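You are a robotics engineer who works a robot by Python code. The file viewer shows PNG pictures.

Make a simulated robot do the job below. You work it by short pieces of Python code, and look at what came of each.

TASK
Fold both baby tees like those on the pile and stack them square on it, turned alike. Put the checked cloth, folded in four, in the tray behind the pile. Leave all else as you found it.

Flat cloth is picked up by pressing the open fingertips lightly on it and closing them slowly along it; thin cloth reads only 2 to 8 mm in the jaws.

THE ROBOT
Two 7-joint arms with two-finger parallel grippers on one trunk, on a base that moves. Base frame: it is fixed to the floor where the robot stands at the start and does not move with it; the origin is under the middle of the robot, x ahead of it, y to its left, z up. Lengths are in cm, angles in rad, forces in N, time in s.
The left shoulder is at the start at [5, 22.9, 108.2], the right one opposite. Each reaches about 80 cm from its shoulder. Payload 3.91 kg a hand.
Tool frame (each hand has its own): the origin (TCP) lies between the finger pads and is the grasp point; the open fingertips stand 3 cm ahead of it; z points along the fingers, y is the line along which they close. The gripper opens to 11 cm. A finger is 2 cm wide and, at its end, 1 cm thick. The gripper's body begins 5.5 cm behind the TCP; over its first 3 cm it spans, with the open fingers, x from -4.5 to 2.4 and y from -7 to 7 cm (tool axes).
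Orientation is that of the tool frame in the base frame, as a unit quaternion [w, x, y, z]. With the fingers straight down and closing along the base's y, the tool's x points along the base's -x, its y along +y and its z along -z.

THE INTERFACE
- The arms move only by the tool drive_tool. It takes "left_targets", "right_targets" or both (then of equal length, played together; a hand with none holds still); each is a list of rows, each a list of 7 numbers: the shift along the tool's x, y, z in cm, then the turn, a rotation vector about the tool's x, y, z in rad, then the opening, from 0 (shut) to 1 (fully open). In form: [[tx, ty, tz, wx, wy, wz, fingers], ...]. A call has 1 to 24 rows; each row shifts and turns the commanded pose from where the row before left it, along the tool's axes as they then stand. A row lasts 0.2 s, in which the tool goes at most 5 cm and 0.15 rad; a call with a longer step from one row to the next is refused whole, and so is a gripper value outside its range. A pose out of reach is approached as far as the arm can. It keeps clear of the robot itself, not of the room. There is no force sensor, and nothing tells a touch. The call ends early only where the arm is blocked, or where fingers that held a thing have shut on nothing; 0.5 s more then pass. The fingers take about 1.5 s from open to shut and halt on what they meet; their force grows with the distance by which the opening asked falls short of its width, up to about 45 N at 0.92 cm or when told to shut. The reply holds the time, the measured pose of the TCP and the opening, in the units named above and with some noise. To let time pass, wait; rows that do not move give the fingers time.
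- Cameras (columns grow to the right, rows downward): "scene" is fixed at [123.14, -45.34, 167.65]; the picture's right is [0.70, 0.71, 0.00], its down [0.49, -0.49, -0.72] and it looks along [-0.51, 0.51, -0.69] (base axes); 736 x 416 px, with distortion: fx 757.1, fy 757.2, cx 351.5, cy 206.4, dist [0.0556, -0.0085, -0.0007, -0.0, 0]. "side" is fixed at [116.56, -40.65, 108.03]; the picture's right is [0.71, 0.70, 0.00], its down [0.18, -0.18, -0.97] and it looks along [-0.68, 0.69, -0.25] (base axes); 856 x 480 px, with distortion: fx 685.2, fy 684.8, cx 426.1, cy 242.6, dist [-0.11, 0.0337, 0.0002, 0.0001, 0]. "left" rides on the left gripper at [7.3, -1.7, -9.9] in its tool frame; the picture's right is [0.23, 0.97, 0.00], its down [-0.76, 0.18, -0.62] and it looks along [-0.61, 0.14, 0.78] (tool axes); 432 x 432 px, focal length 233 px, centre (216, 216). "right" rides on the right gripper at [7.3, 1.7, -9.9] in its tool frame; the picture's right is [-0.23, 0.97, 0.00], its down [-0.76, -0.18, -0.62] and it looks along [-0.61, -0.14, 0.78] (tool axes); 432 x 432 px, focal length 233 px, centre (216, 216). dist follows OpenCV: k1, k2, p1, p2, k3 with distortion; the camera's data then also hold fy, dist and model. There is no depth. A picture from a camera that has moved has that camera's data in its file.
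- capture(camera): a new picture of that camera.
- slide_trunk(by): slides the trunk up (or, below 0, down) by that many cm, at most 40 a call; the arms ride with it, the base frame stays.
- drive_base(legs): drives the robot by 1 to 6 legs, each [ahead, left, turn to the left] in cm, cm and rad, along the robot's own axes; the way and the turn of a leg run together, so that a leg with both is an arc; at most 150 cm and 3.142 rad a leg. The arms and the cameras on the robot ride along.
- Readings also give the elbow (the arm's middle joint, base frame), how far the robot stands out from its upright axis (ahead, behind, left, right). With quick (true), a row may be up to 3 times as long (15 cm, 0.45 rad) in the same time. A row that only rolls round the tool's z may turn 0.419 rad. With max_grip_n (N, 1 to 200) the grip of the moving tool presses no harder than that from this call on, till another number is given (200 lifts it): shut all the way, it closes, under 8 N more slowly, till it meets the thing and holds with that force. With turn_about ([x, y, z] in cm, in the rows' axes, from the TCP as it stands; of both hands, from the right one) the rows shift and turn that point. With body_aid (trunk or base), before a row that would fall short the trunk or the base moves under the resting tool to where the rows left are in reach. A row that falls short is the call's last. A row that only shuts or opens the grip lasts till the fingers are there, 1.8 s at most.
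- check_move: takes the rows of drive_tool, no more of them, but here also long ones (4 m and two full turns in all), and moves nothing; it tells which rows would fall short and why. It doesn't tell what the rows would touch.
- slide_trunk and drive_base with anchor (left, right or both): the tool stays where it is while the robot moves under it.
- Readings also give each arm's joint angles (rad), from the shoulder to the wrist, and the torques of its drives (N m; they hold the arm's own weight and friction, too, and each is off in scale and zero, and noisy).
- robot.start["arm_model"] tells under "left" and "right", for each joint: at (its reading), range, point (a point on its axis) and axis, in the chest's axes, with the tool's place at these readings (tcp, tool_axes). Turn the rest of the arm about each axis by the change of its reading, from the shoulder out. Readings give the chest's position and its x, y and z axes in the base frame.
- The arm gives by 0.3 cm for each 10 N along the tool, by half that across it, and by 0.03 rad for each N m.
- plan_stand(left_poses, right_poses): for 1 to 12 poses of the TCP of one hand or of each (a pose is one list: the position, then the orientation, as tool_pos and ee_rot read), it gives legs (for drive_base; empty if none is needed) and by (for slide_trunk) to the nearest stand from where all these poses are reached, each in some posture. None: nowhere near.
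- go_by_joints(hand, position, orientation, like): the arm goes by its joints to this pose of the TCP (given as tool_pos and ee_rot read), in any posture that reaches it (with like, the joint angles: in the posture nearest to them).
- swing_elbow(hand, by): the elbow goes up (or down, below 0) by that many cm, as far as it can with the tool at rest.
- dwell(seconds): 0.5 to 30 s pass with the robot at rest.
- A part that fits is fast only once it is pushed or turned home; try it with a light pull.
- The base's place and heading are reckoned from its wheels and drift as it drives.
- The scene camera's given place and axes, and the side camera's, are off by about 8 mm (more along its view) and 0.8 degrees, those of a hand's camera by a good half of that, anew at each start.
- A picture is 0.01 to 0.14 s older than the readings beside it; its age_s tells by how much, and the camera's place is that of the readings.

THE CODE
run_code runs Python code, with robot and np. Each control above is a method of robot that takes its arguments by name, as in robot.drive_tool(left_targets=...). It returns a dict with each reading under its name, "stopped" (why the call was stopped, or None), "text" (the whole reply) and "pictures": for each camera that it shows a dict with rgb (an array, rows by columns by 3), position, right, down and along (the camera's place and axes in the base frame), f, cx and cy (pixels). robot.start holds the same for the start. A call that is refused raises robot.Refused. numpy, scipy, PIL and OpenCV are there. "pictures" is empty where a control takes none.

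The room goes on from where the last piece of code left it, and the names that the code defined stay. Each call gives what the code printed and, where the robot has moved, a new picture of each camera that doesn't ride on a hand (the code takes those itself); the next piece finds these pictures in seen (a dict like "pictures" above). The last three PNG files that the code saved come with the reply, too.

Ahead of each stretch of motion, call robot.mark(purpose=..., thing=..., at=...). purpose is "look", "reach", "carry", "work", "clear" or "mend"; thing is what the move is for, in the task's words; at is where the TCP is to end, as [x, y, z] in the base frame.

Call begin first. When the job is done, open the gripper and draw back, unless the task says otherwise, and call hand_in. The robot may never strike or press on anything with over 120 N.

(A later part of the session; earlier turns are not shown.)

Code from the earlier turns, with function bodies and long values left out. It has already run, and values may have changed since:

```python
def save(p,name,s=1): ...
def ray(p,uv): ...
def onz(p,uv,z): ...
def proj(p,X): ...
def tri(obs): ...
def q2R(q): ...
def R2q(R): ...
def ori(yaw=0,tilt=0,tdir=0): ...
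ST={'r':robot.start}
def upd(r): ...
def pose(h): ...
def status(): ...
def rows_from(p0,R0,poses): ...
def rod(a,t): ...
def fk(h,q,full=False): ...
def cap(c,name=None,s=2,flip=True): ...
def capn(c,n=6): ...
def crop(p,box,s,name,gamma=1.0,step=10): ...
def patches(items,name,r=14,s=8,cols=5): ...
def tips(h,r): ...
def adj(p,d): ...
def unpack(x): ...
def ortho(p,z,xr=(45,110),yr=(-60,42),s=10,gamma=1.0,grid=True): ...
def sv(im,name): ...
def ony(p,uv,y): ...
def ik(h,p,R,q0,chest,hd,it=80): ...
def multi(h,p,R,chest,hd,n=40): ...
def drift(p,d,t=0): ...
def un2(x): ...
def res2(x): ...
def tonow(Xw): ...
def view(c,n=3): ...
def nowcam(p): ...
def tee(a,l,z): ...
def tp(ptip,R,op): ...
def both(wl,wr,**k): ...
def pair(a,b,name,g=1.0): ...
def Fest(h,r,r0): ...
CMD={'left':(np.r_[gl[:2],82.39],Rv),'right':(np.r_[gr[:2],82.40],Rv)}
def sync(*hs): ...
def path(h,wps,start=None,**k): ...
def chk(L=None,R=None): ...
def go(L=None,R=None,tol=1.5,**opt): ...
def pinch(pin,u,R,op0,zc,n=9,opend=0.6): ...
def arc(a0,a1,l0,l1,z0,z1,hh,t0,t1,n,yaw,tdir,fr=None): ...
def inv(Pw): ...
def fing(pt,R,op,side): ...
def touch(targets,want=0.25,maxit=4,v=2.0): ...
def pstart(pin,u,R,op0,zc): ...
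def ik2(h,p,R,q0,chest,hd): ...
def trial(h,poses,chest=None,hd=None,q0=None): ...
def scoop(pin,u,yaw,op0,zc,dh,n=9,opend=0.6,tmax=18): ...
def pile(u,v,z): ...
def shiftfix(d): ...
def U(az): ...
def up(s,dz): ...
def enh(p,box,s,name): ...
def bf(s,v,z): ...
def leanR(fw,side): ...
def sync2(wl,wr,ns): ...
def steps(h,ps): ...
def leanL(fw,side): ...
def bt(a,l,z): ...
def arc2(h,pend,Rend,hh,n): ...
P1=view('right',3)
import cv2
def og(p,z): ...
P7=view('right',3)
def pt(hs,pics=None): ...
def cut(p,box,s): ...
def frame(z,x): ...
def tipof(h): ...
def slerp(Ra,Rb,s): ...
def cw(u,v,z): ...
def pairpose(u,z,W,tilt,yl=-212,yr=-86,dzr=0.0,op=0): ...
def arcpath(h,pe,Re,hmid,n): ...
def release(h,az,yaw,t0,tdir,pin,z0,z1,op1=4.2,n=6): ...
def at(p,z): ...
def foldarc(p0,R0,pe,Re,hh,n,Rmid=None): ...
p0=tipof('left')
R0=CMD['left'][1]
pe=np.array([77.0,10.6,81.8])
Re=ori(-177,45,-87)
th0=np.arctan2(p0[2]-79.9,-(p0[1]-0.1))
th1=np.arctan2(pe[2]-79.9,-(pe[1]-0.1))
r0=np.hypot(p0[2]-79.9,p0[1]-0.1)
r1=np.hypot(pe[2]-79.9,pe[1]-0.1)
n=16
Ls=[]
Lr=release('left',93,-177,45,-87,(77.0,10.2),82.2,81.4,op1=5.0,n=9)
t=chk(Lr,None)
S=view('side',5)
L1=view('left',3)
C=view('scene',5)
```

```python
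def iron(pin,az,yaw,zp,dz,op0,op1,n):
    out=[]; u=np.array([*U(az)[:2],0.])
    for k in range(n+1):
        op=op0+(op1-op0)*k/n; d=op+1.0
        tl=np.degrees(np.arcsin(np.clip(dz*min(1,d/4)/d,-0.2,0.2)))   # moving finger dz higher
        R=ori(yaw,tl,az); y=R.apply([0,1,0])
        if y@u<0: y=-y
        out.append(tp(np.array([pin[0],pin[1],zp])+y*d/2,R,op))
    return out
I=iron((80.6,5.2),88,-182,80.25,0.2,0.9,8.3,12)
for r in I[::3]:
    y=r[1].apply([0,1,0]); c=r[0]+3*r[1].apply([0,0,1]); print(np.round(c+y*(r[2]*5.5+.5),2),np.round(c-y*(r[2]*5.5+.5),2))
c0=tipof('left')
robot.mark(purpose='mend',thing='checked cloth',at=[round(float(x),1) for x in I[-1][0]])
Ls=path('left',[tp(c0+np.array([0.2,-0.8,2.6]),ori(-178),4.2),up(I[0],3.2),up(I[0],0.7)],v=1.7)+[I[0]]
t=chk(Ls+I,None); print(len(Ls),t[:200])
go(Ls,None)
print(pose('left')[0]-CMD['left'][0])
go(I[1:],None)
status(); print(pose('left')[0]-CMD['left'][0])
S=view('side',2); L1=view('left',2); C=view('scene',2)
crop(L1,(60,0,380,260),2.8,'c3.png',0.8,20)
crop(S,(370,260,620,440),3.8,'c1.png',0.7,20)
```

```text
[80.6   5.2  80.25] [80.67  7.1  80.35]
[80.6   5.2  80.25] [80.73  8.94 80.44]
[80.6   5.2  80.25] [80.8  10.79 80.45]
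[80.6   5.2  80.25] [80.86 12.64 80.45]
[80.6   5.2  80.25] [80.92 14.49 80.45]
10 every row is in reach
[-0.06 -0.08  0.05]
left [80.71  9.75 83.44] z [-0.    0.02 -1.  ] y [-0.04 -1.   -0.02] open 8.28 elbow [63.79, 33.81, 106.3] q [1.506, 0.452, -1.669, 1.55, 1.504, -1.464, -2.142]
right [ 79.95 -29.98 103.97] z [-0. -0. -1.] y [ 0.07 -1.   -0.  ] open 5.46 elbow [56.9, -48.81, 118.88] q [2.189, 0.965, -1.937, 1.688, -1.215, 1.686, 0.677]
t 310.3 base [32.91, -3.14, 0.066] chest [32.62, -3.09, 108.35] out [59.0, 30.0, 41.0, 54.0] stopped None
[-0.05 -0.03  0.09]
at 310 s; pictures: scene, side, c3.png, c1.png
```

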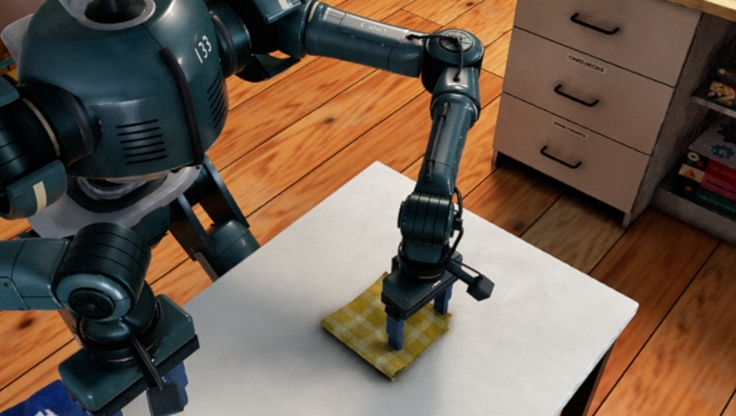

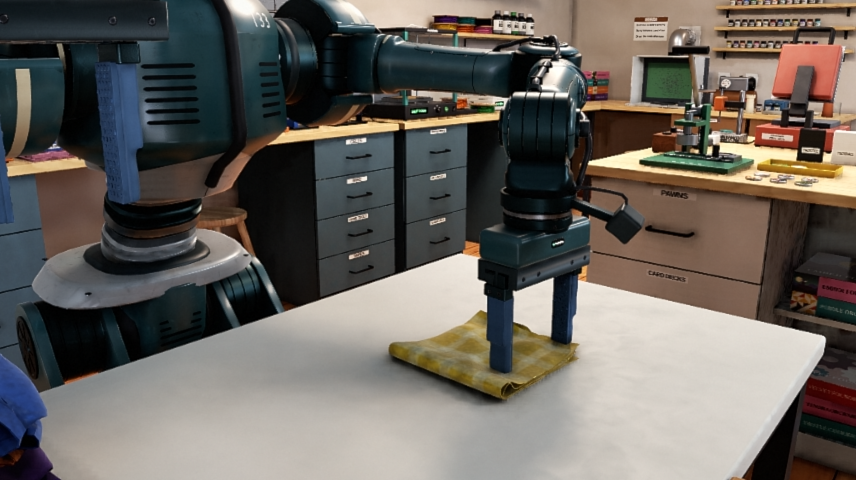

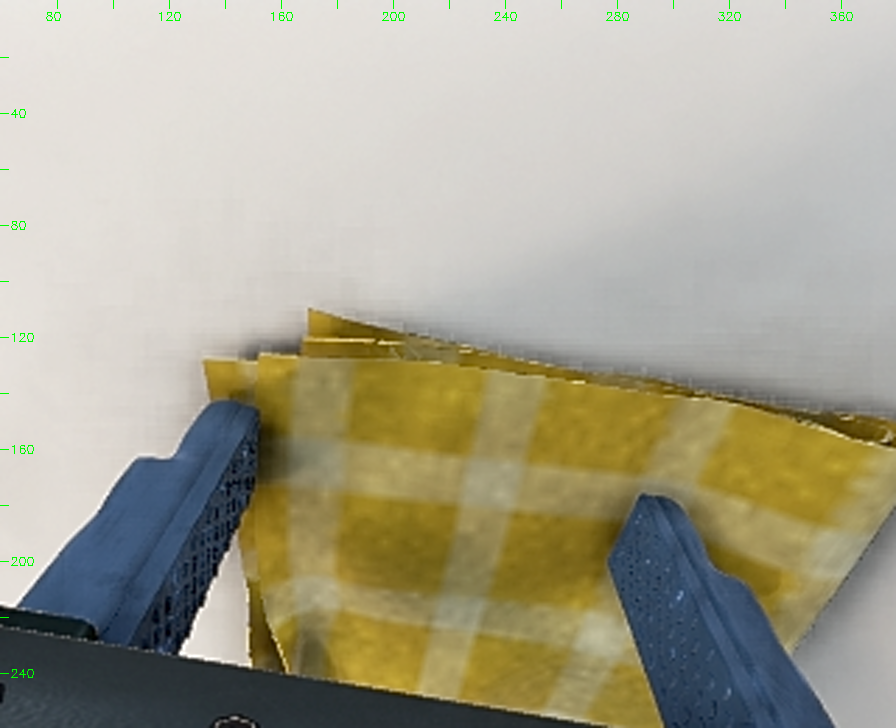

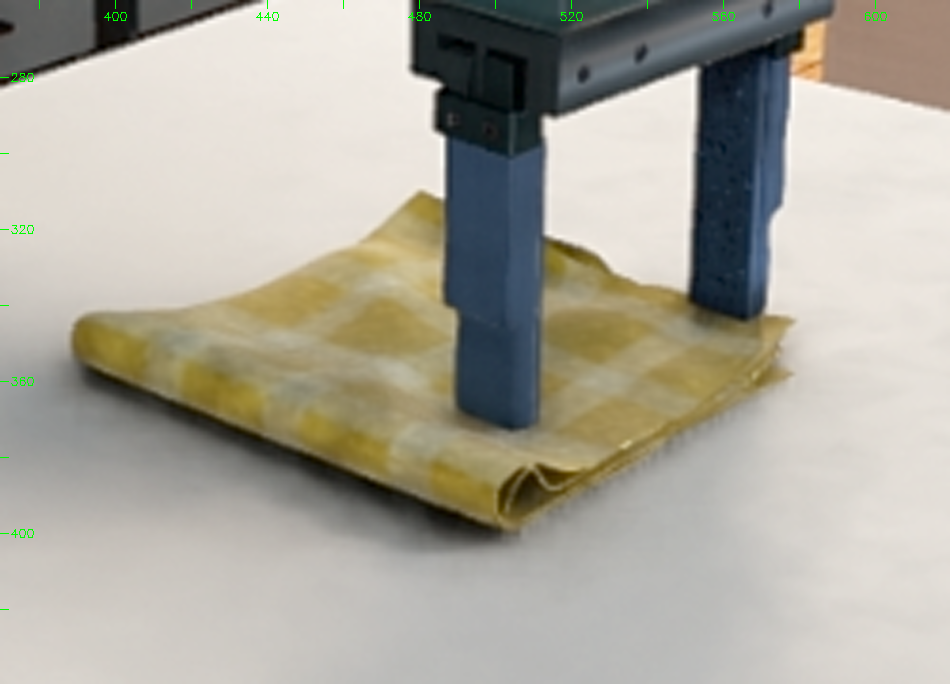

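```python
c0=tipof('left')
pinP=np.array([77.5,3.9])
stP,rowsP=scoop(pinP,U(-87),-177,5.0,80.25,0.2)
robot.mark(purpose='reach',thing='checked cloth',at=[round(float(x),1) for x in stP[0]])
Ls=path('left',[tp(at(c0,84.5),ori(-182),8.3),tp(np.array([76,20,94.]),ori(-178),7),tp(np.array([68,29,101.]),ori(-172),6)],n=13)
Rs=path('right',[tp(np.array([78.5,-12,94.]),ori(-176),5.2),up(stP,7)],n=15)
Ls+=[Ls[-1]]*2
print([round(float(l[0][1]-r[0][1]),1) for l,r in zip(Ls,Rs)])
t=chk(Ls,Rs); print(t[:300],steps('left',Ls),steps('right',Rs))
if 'every row' in t: go(Ls,Rs)
status()
S=view('side',3); C=view('scene',3); R1=view('right',3)
sv(ortho(R1,80.6,(66,89),(-4,19),32,0.7),'o1.png')
crop(S,(370,260,620,440),3.8,'c1.png',0.7,20)
```

```text
[38.7, 36.8, 36.0, 35.6, 35.2, 34.8, 34.4, 34.0, 33.5, 33.1, 32.7, 32.3, 31.0, 28.8, 27.7]
every row is in reach (np.float64(2.73), np.float64(0.021)) (np.float64(2.45), np.float64(0.006))
left [ 67.97  28.98 104.13] z [-0.  0. -1.] y [ 0.13 -0.99 -0.  ] open 6.0 elbow [47.51, 48.51, 113.1] q [1.894, 1.155, -1.447, 2.0, 1.874, -1.895, -2.175]
right [77.53  1.29 90.12] z [-0.    0.03 -1.  ] y [ 0.05 -1.   -0.03] open 5.16 elbow [69.08, -27.2, 116.59] q [1.866, 0.178, -1.918, 1.545, -1.253, 1.267, 1.285]
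t 313.8 base [32.91, -3.14, 0.066] chest [32.62, -3.1, 108.31] out [55.0, 30.0, 57.0, 33.0] stopped None
at 314 s; pictures: scene, side, o1.png, c1.png
```

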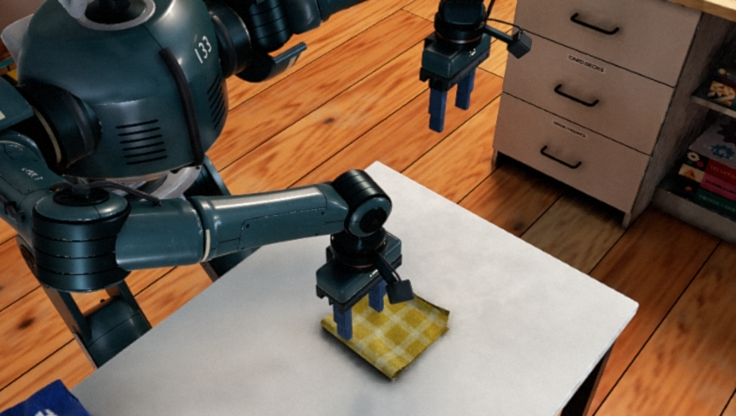

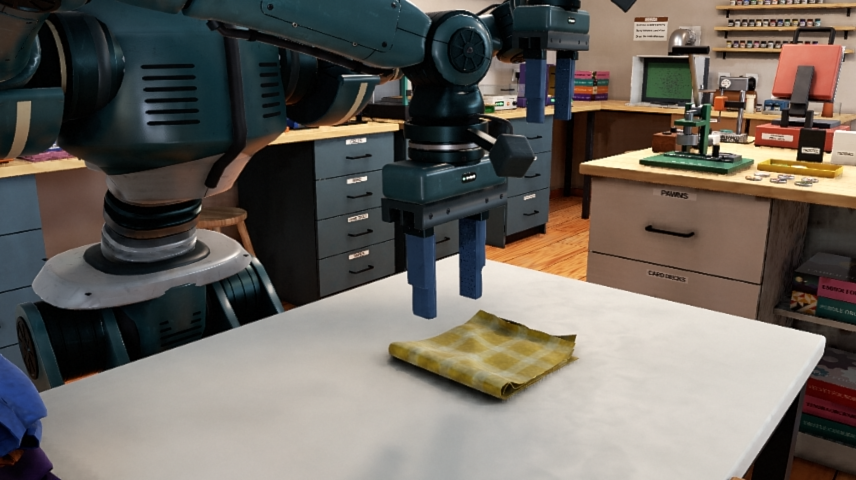

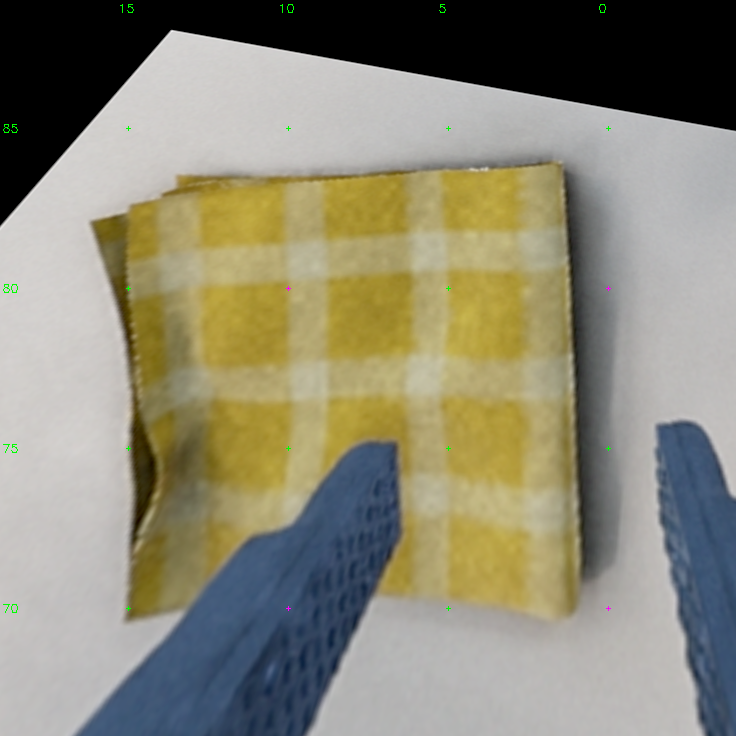

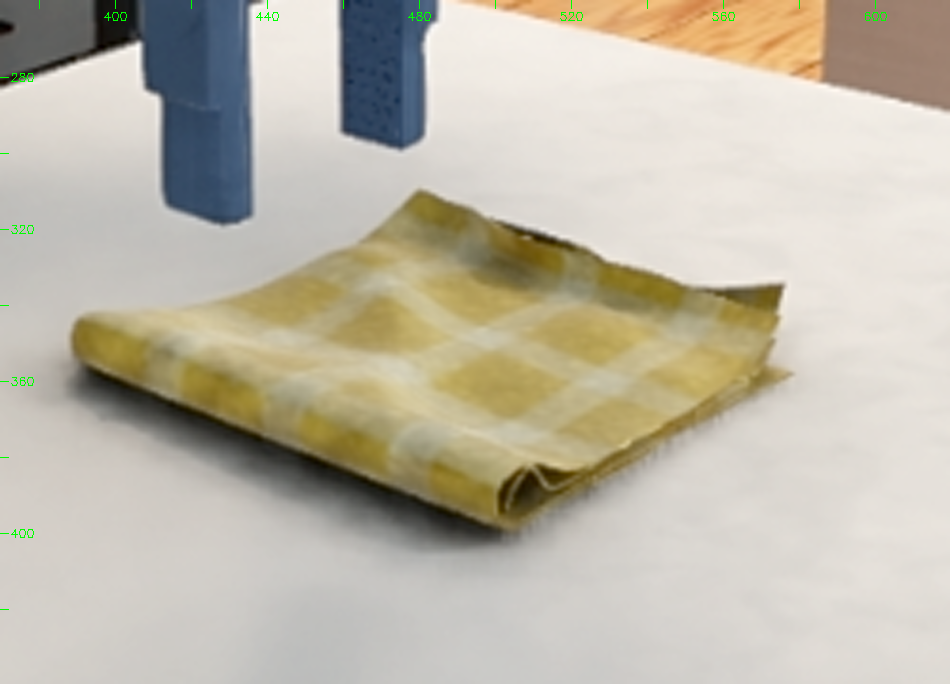

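```python
pinP=np.array([77.1,4.7])
stP,rowsP=scoop(pinP,U(-88),-178,4.8,80.2,0.25)
Rs=path('right',[up(stP,1.2)],v=2.2)+[up(stP,0.4),stP]
go(None,Rs)
dz=(pose('right')[0]-CMD['right'][0]); print(dz,tips('right',ST['r']))
if dz[2]<0.08:
    stP,rowsP=scoop(pinP,U(-88),-178,4.8,80.05,0.2)
go(None,[stP]+rowsP+[rowsP[-1]],max_grip_n=30)
status(); print(pose('right')[0]-CMD['right'][0])
S=view('side',2); R1=view('right',2)
crop(R1,(80,0,360,260),3.2,'c3.png',0.7,20)
crop(S,(370,260,620,440),3.8,'c1.png',0.7,20)
```

```text
[-0.11  0.04 -0.02] [[76.97  5.25 80.2 ]
 [77.18 -0.57 79.94]]
left [ 67.96  28.97 104.13] z [-0.  0. -1.] y [ 0.13 -0.99 -0.  ] open 6.0 elbow [47.59, 48.49, 113.1] q [1.894, 1.155, -1.447, 2.0, 1.874, -1.895, -2.175]
right [77.08  3.97 83.11] z [-0.    0.12 -0.99] y [ 0.04 -0.99 -0.12] open 1.05 elbow [69.99, -25.6, 112.5] q [1.731, 0.131, -1.977, 1.515, -1.349, 1.079, 1.335]
t 318.8 base [32.91, -3.14, 0.066] chest [32.6, -3.1, 108.33] out [55.0, 30.0, 57.0, 32.0] stopped None
[-0.04 -0.06  0.12]
at 319 s; pictures: scene, side, c3.png, c1.png
```

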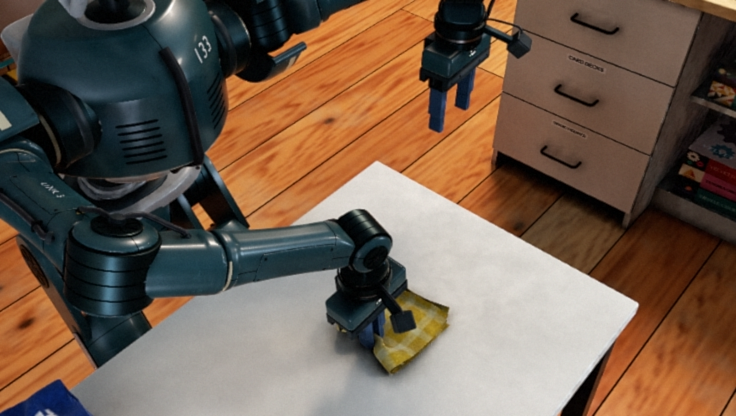

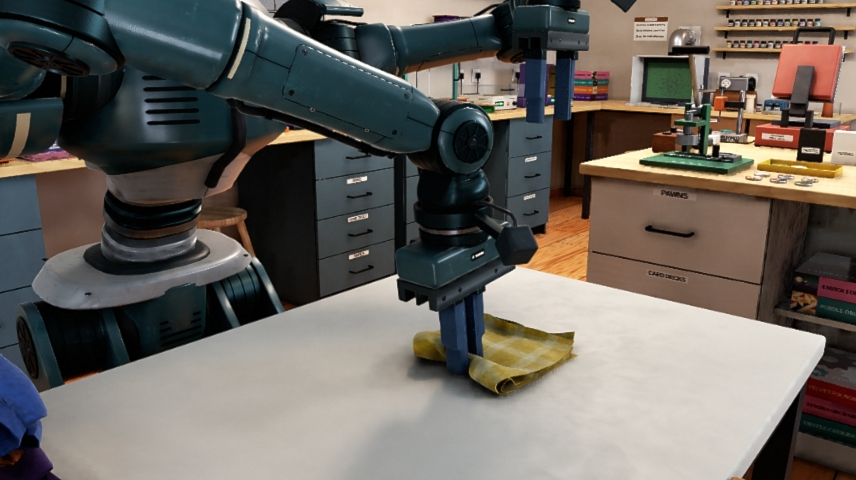

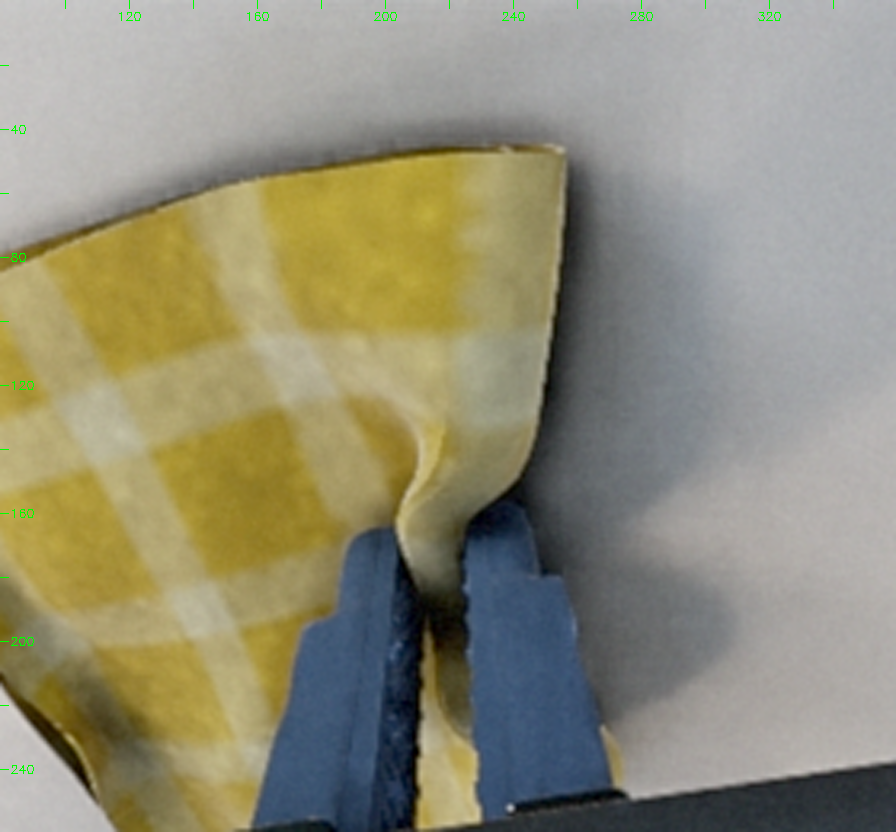

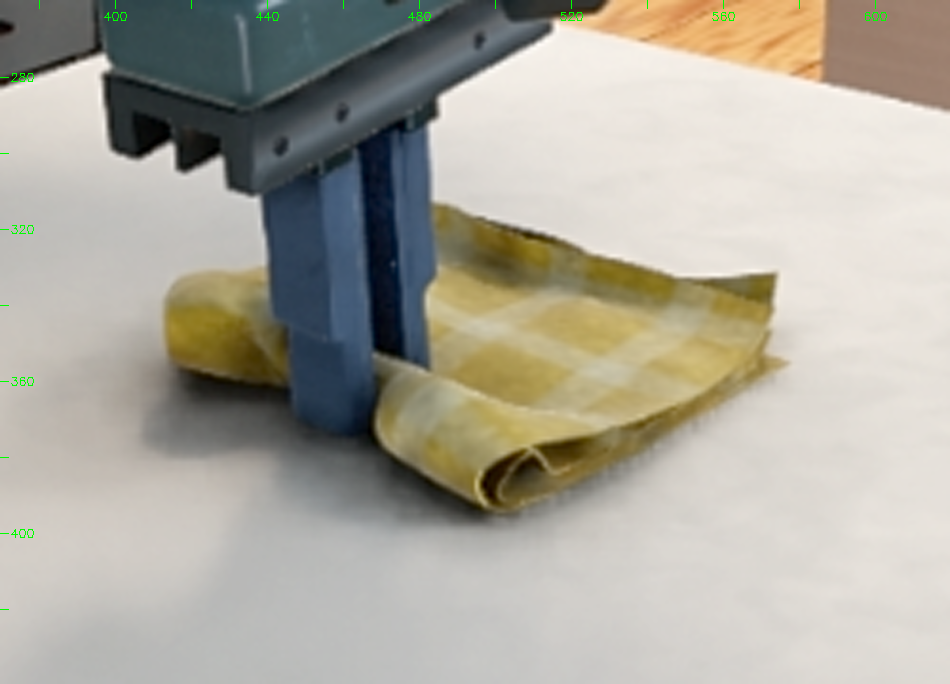

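```python
robot.mark(purpose='carry',thing='checked cloth',at=[93.3,-31.0,84.2])
c0=tipof('right')
w=[tp(c0+np.array([0,0.6,3.5]),ori(-178,5,92),0),tp(c0+np.array([0.5,2.5,10]),ori(-178),0),tp(np.array([80,2,96.5]),ori(-177),0),tp(np.array([84,-9,98.5]),ori(-176,4,-60),0)]
Rs=path('right',w,v=2.4)
t=chk(None,Rs); print(len(Rs),t[:200])
go(None,Rs,max_grip_n=45)
status()
S=view('side',1); R1=view('right',1); C=view('scene',1)
sv(ortho(P7,84.3,(78,106),(-52,-22),26,0.7),'o1.png')
crop(R1,(0,0,432,300),2,'c3.png',0.7,20)
crop(S,(300,130,520,400),3,'c1.png',0.7,20)
```

```text
14 every row is in reach
left [ 67.97  28.99 104.11] z [-0.  0. -1.] y [ 0.13 -0.99 -0.  ] open 6.0 elbow [47.51, 48.5, 113.11] q [1.892, 1.157, -1.447, 2.0, 1.874, -1.894, -2.175]
right [ 83.77  -8.77 101.43] z [ 0.03 -0.06 -1.  ] y [ 0.07 -1.    0.06] open 0.27 elbow [66.7, -32.7, 120.99] q [2.03, 0.358, -1.869, 1.414, -1.185, 1.559, 0.979]
t 322.0 base [32.91, -3.14, 0.066] chest [32.62, -3.09, 108.33] out [60.0, 30.0, 57.0, 39.0] stopped None
at 322 s; pictures: scene, side, o1.png, c3.png, c1.png
```

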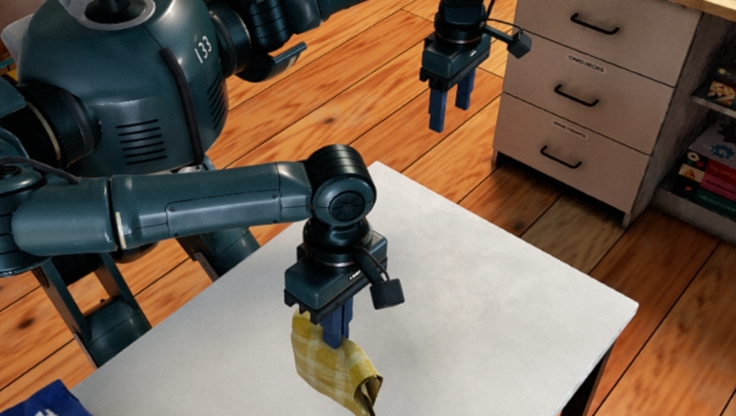

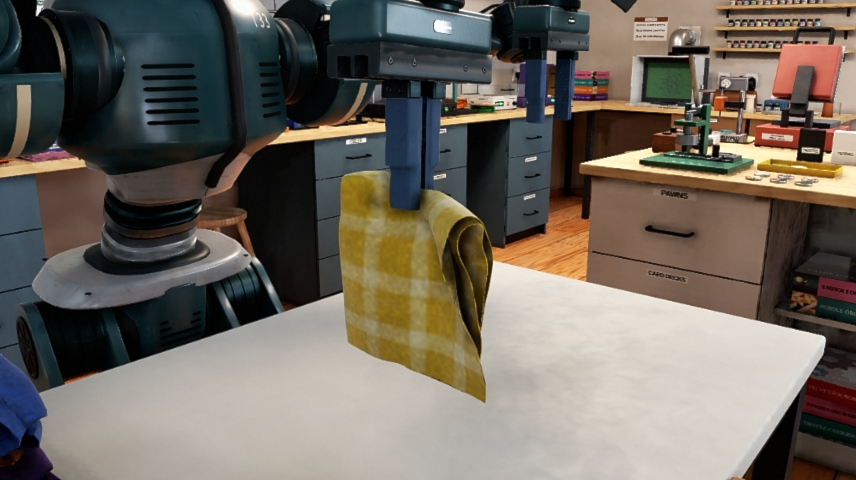

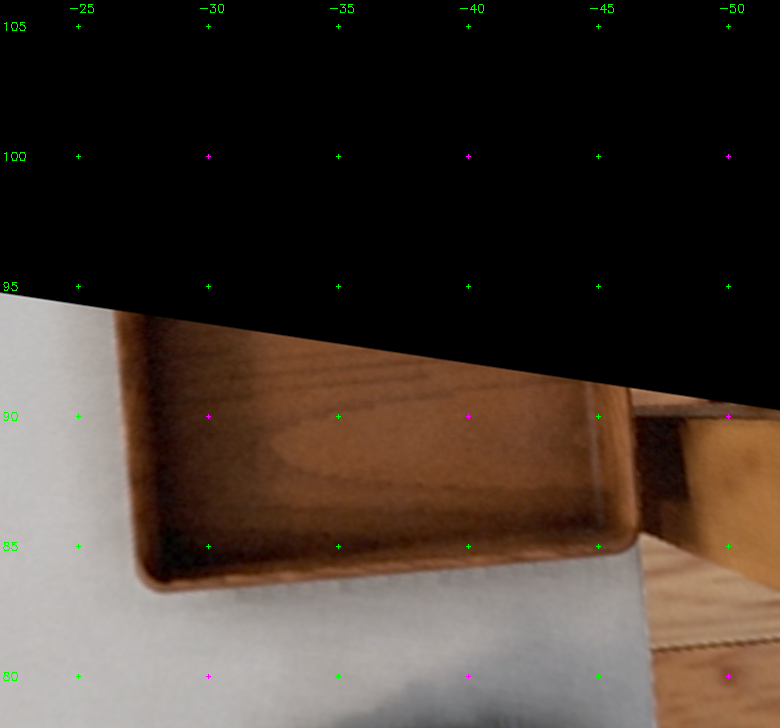

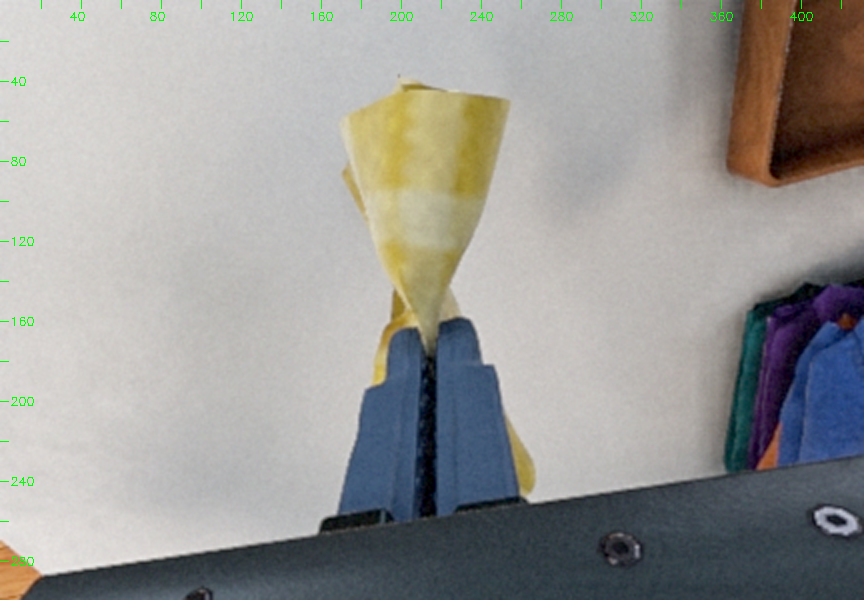

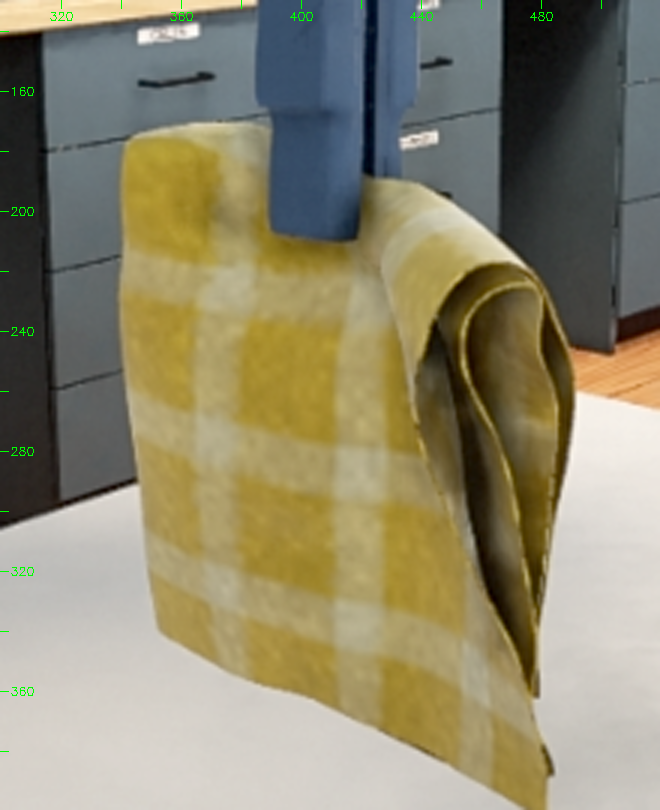

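```python
TC=np.array([93.4,-36.3,0]); TT=4.4
At=np.array([*U(TT)[:2],0.]); Lt=np.array([*U(TT+90)[:2],0.])
def tray(u,v,z): return TC+At*u+Lt*v+np.array([0,0,z])
def orit(side,fwd):
    d=-Lt*np.tan(np.radians(side))+At*np.tan(np.radians(fwd))
    return ori(TT-180,np.degrees(np.arctan(np.linalg.norm(d))),np.degrees(np.arctan2(d[1],d[0])))
w=[tp(tray(0,-3.5,98.5),orit(8,8),0)]
Rs=path('right',w,v=2.6)
full=Rs+[tp(tray(0,-6,95),orit(8,6),0),tp(tray(0,-7.3,92.3),orit(10,4),0),tp(tray(0,0,88.5),orit(18,0),0),tp(tray(0,4.8,81.8),orit(20,0),0),tp(tray(0,5.5,82),orit(0,0),2)]
t=chk(None,full); print(len(Rs),t[:300])
trial('right',full[-6:])
if 'every row' in t: go(None,Rs)
status()
R1=view('right',2)
sv(ortho(R1,84.3,(78,108),(-54,-22),24,0.7),'o1.png')
crop(R1,(0,0,432,300),2,'c3.png',0.7,20)
```

```text
14 every row is in reach
right [ 93.2 -39.4 101.4] err 0.0 margin 0.39 [ 1.9   0.82 -1.76  1.12 -1.56  1.62  0.26] elb [ 62. -45. 115.]
right [ 93.5 -41.9  98. ] err 0.0 margin 0.41 [ 1.82  0.84 -1.73  1.06 -1.6   1.6   0.2 ] elb [ 62. -46. 113.]
right [ 93.7 -43.1  95.2] err 0.0 margin 0.43 [ 1.76  0.82 -1.73  1.02 -1.63  1.58  0.17] elb [ 63. -45. 112.]
right [ 93.3 -35.4  91.4] err 0.0 margin 0.40 [ 1.72  0.67 -1.83  1.11 -1.68  1.61  0.41] elb [ 65. -42. 112.]
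right [ 93.  -30.5  84.6] err 0.0 margin 0.46 [ 1.59  0.58 -1.82  1.13 -1.75  1.55  0.56] elb [ 67. -39. 108.]
right [ 93.  -30.8  85. ] err 0.0 margin 0.55 [ 1.54  0.69 -1.66  1.09 -1.54  1.46  0.38] elb [ 65. -42. 107.]
left [ 67.97  28.98 104.12] z [-0.  0. -1.] y [ 0.13 -0.99 -0.  ] open 6.0 elbow [47.51, 48.61, 113.12] q [1.892, 1.157, -1.447, 2.002, 1.873, -1.894, -2.175]
right [ 93.18 -39.4  101.36] z [ 0.15 -0.12 -0.98] y [ 0.07 -0.99  0.13] open 0.27 elbow [61.61, -45.2, 117.39] q [2.011, 0.808, -1.967, 1.127, -1.438, 1.539, 0.262]
t 326.7 base [32.91, -3.14, 0.066] chest [32.61, -3.09, 108.36] out [66.0, 30.0, 57.0, 51.0] stopped None
at 327 s; pictures: scene, side, o1.png, c3.png
```

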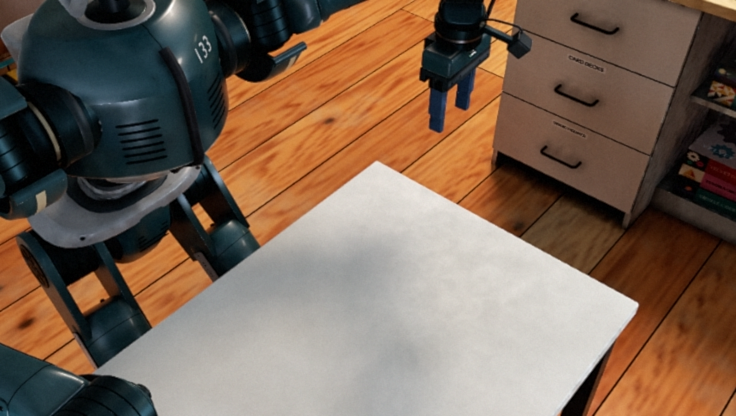

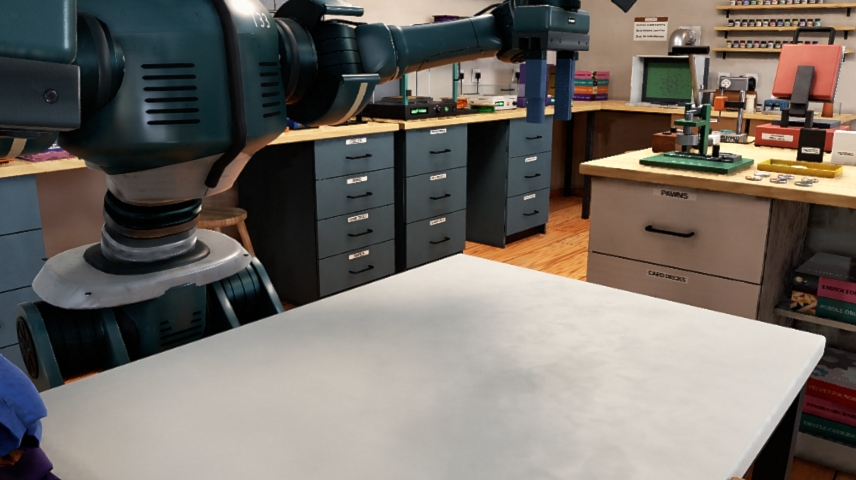

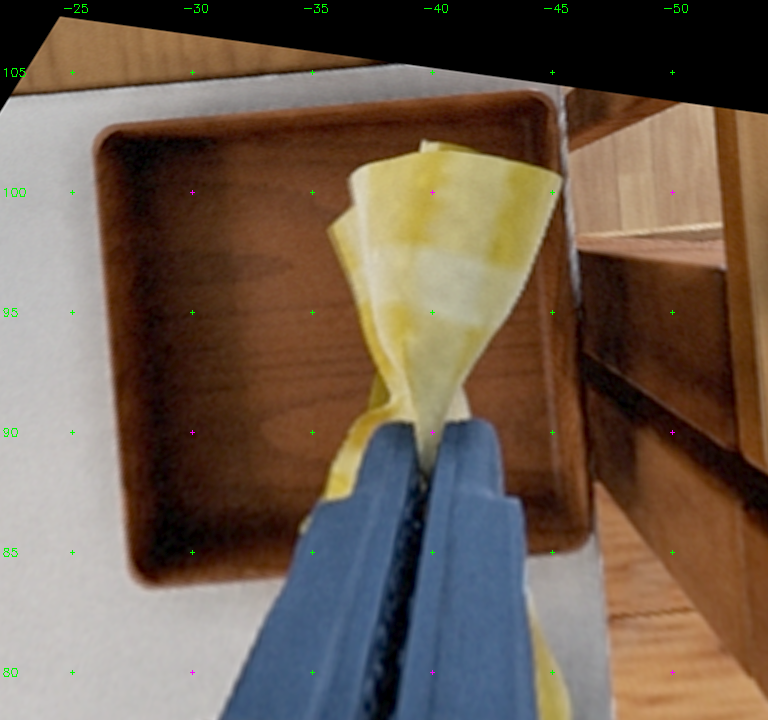

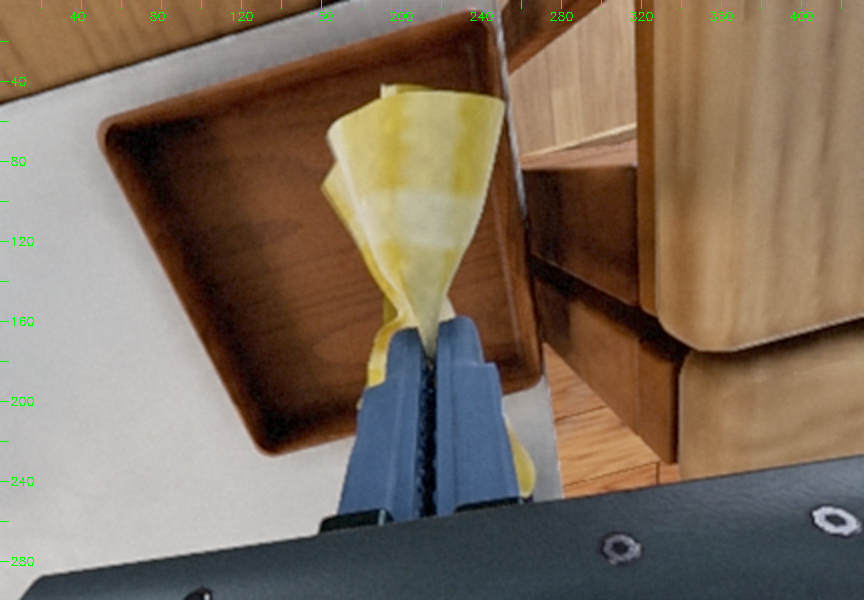

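```python
print(R1['position'],P7['position'],P1['position'])
a=cv2.resize(P7['rgb'],None,fx=1.6,fy=1.6); b=cv2.resize(P1['rgb'],None,fx=1.6,fy=1.6)
crop(P7,(200,0,432,260),3.5,'c1.png',0.7,20)
crop(R1,(220,0,432,260),3.5,'c2.png',0.7,20)
for uv in [(318,60),(320,155),(345,173),(316,83),(318,150),(338,182)]:
    print(uv,[np.round(onz(R1,uv,z)[0][:2],1) for z in (70,80,90,95,100)])
```

```text
[ 98.56 -38.95 111.72] [ 90.29 -35.7  115.57] [ 63.33 -45.82 104.81]
(318, 60) [array([ 98.9, -59. ]), array([ 98.8, -54.2]), array([ 98.8, -49.4]), array([ 98.7, -47. ]), array([ 98.7, -44.6])]
(320, 155) [array([ 83.7, -60.3]), array([ 87.3, -55.2]), array([ 90.8, -50. ]), array([ 92.6, -47.5]), array([ 94.4, -44.9])]
(345, 173) [array([ 79.2, -65.6]), array([ 83.8, -59.2]), array([ 88.5, -52.8]), array([ 90.8, -49.6]), array([ 93.1, -46.4])]
(316, 83) [array([ 95.8, -58.8]), array([ 96.5, -54.1]), array([ 97.1, -49.3]), array([ 97.5, -46.9]), array([ 97.8, -44.5])]
(318, 150) [array([ 84.8, -59.8]), array([ 88.1, -54.8]), array([ 91.4, -49.8]), array([ 93. , -47.3]), array([ 94.7, -44.8])]
(338, 182) [array([ 77.5, -64.3]), array([ 82.5, -58.2]), array([ 87.6, -52.2]), array([ 90.1, -49.1]), array([ 92.6, -46.1])]
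at 327 s; pictures: c1.png, c2.png
```

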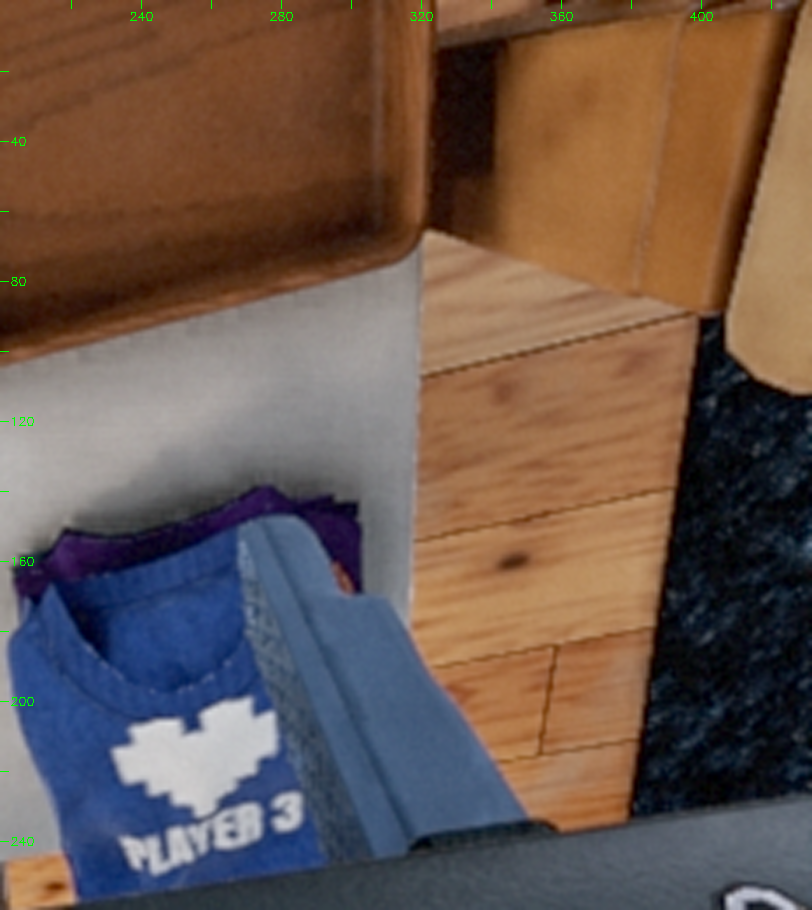

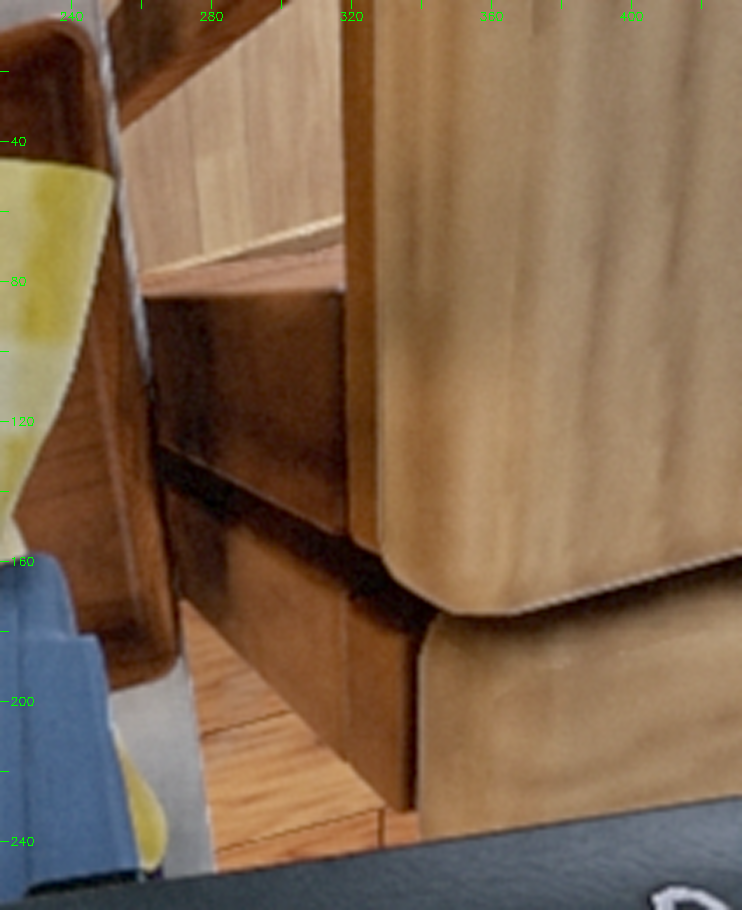

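```python
print(tri([(R1,(335,231)),(P7,(404,89))]))
print(tri([(R1,(318,217)),(P7,(381,83))]))
# light rail edge: a line in both pictures
def ray(p,uv): 
    d=onz(p,uv,0)[0]-p['position']; return d/np.linalg.norm(d)
n1=np.cross(ray(R1,(339,195)),ray(R1,(339,238))); n2=np.cross(ray(P7,(428,5)),ray(P7,(407,95)))
for x in (84,88):
    A=np.array([n1[1:],n2[1:]]); b=np.array([n1@R1['position']-n1[0]*x,n2@P7['position']-n2[0]*x]); print(x,np.linalg.solve(A,b))
crop(P1,(0,0,200,160),4,'c1.png',0.7,20)
```

```text
(array([ 84.25, -50.21,  93.75]), [0.09, 0.09])
(array([ 84.29, -49.88,  90.89]), [0.08, 0.08])
Traceback (most recent call last):
  File "code2", line 12, in onz
    r=ray(p,uv); o=np.array(p['position'])
  File "code130", line 5, in ray
    d=onz(p,uv,0)[0]-p['position']; return d/np.linalg.norm(d)
      ~~~^^^^^^^^
  File "code2", line 12, in onz
    r=ray(p,uv); o=np.array(p['position'])
  File "code130", line 5, in ray
    d=onz(p,uv,0)[0]-p['position']; return d/np.linalg.norm(d)
      ~~~^^^^^^^^
RecursionError: maximum recursion depth exceeded
at 327 s; pictures: none, as the robot has not moved
```

```python
print([k for k in S.keys()], [k for k in R1.keys()])
def ray(p,uv):
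    uv=np.array(uv,float).reshape(-1,2)
    K=np.array([[p['f'],0,p['cx']],[0,p.get('fy',p['f']),p['cy']],[0,0,1.]])
    d=p.get('dist',None); d=np.zeros(5) if d is None else np.array(d,float)
    n=cv2.undistortPoints(uv.reshape(-1,1,2),K,d).reshape(-1,2)
    r=n[:,:1]*np.array(p['right'])+n[:,1:]*np.array(p['down'])+np.array(p['along'])
    return r/np.linalg.norm(r,axis=1,keepdims=True)
print(tri([(R1,(335,231)),(P7,(404,89))]))
X=np.array([80,5,82.]); print(onz(S,np.array(proj(S,X)).reshape(-1)[:2],82),onz(R1,np.array(proj(R1,tray(0,3,82))).reshape(-1)[:2],82),tray(0,3,82))
n1=np.cross(ray(R1,(339,195))[0],ray(R1,(339,238))[0]); n2=np.cross(ray(P7,(428,5))[0],ray(P7,(407,95))[0])
for x in (84,88):
    A=np.array([n1[1:],n2[1:]]); b=np.array([n1@R1['position']-n1[0]*x,n2@P7['position']-n2[0]*x]); print(x,np.linalg.solve(A,b))
crop(P1,(0,0,200,160),4,'c1.png',0.7,20)
for X in ([84,-50,94],[90,-50,96],[90,-48,98],[100,-48,98]): print(X,proj(P1,np.array(X,float)))
```

```text
['position', 'right', 'down', 'along', 'f', 'cx', 'cy', 'fy', 'dist', 'model', 'age_s', 'rgb'] ['position', 'right', 'down', 'along', 'f', 'cx', 'cy', 'age_s', 'rgb']
(array([ 84.25, -50.21,  93.75]), [0.09, 0.09])
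[[79.99  5.01 82.  ]] [[ 93.17 -33.31  82.  ]] [ 93.17 -33.31  82.  ]
84 [-49.65  95.32]
88 [-49.09  95.58]
[84, -50, 94] [[ 81.83 -49.95]]
[90, -50, 96] [[ 25.17 -23.31]]
[90, -48, 98] [[15.75 16.37]]
[100, -48, 98] [[-5.61 31.15]]
at 327 s; pictures: c1.png
```

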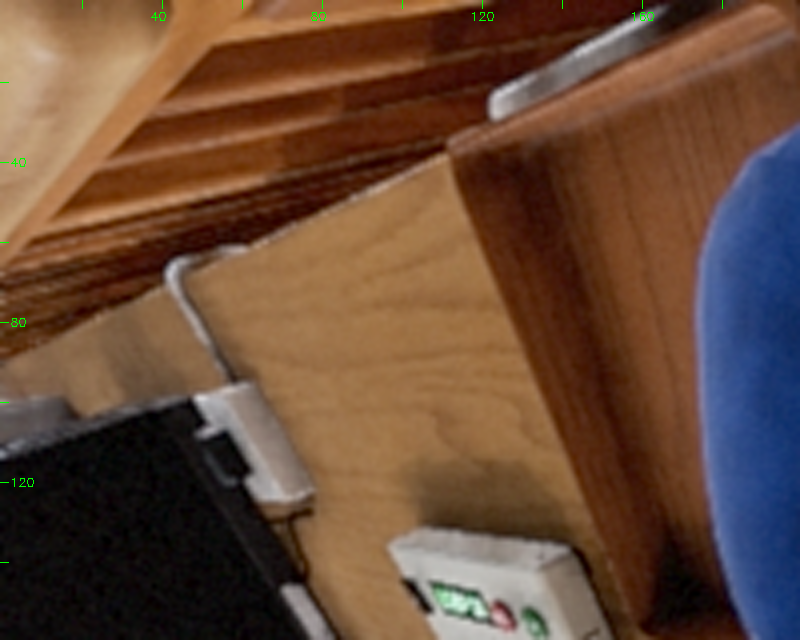

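```python
TC=np.array([93.85,-36.25,0])
w=[tp(tray(-0.8,-5,95.3),orit(8,4),0),tp(tray(-0.7,-6.6,92.3),orit(10,2),0),tp(tray(-0.5,-4.3,91.0),orit(15,0),0),tp(tray(-0.4,0,88.8),orit(20,0),0),tp(tray(-0.3,3.4,85.3),orit(22,0),0)]
Rs=path('right',w,v=1.5)
t=chk(None,Rs); print(len(Rs),t[:300])
if 'every row' in t: go(None,Rs)
status()
R1=view('right',2)
sv(ortho(R1,81,(78,108),(-54,-22),24,0.7),'o1.png')
crop(R1,(0,0,432,300),2,'c3.png',0.7,20)
```

```text
15 every row is in reach
left [ 67.98  28.98 104.12] z [-0.  0. -1.] y [ 0.13 -0.99 -0.  ] open 6.0 elbow [47.61, 48.52, 113.1] q [1.894, 1.155, -1.447, 2.0, 1.874, -1.895, -2.175]
right [ 93.16 -31.7   88.03] z [ 0.03 -0.37 -0.93] y [ 0.07 -0.93  0.37] open 0.27 elbow [67.01, -38.51, 113.4] q [1.796, 0.552, -2.103, 1.141, -1.548, 1.473, 0.541]
t 331.4 base [32.91, -3.14, 0.066] chest [32.62, -3.09, 108.32] out [68.0, 30.0, 57.0, 45.0] stopped None
at 332 s; pictures: scene, side, o1.png, c3.png
```

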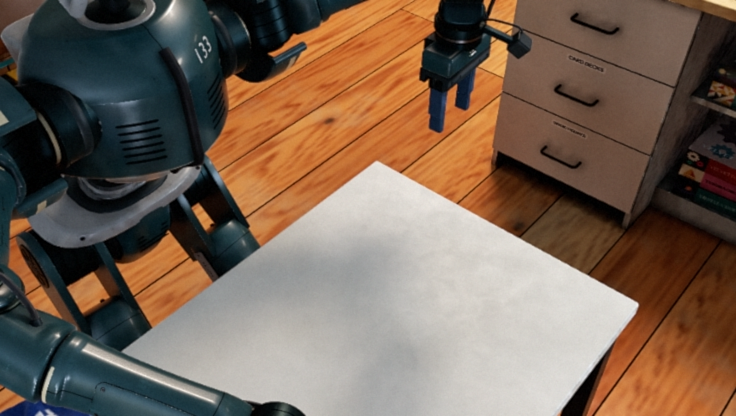

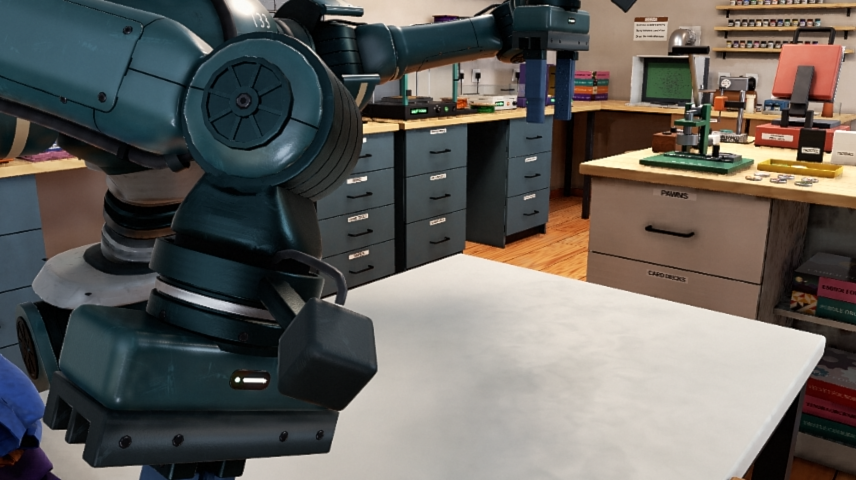

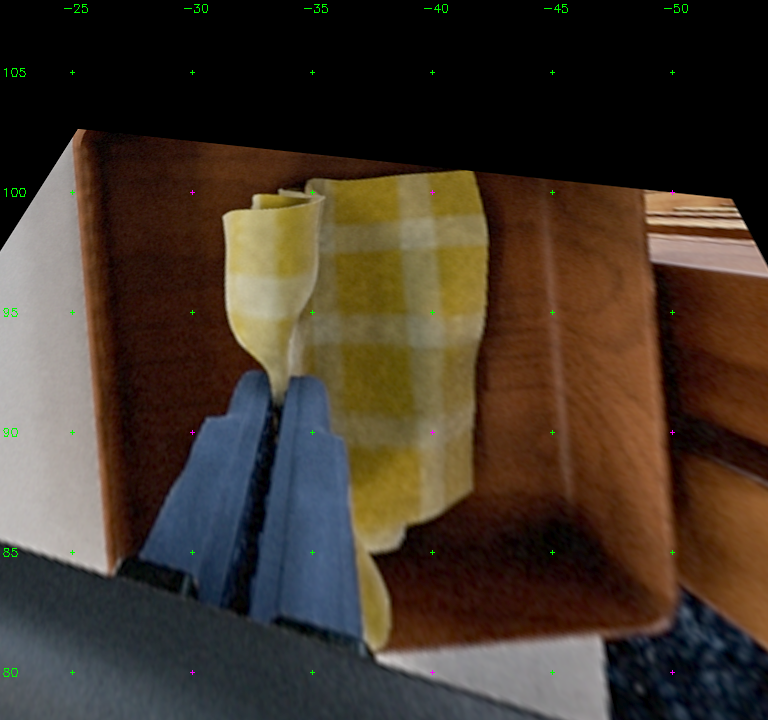

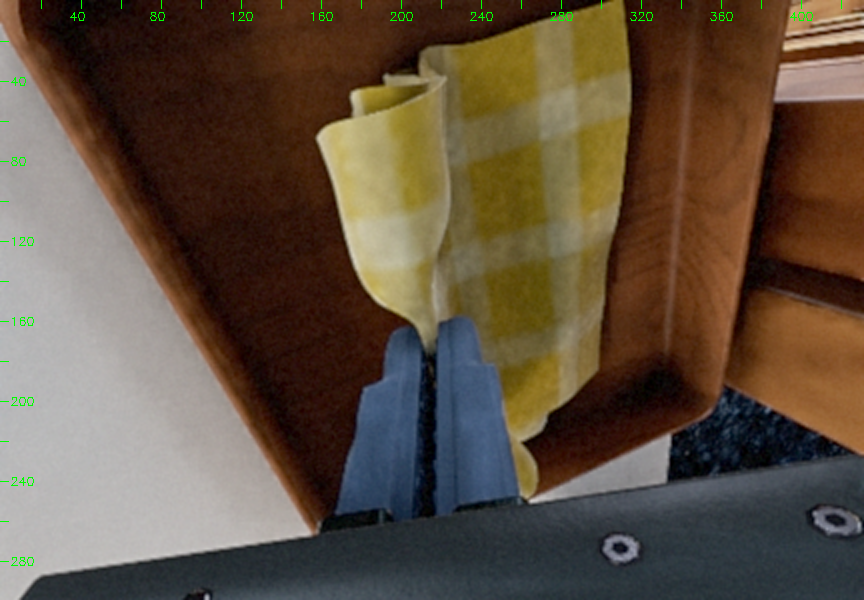

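```python
w=[tp(tray(-0.2,4.9,83.5),orit(21,0),0),tp(tray(-0.2,5.5,82.0),orit(19,0),0)]
Rs=path('right',w,v=1.1)
t=chk(None,Rs); print(len(Rs),t[:300])
if 'every row' in t: go(None,Rs)
status(); print(pose('right')[0]-CMD['right'][0])
R1=view('right',2)
sv(ortho(R1,81,(78,108),(-54,-22),24,0.7),'o1.png')
crop(R1,(0,0,432,300),2,'c3.png',0.7,20)
```

```text
5 every row is in reach
left [ 67.98  28.98 104.12] z [-0.  0. -1.] y [ 0.13 -0.99 -0.  ] open 6.0 elbow [47.61, 48.52, 113.1] q [1.894, 1.155, -1.447, 2.0, 1.874, -1.895, -2.175]
right [ 93.14 -29.76  84.75] z [ 0.03 -0.33 -0.94] y [ 0.07 -0.94  0.33] open 0.27 elbow [67.59, -37.69, 111.71] q [1.728, 0.525, -2.086, 1.124, -1.541, 1.415, 0.572]
t 333.0 base [32.91, -3.14, 0.066] chest [32.62, -3.09, 108.32] out [68.0, 30.0, 57.0, 44.0] stopped None
[-0.01  0.05 -0.09]
at 333 s; pictures: scene, side, o1.png, c3.png
```

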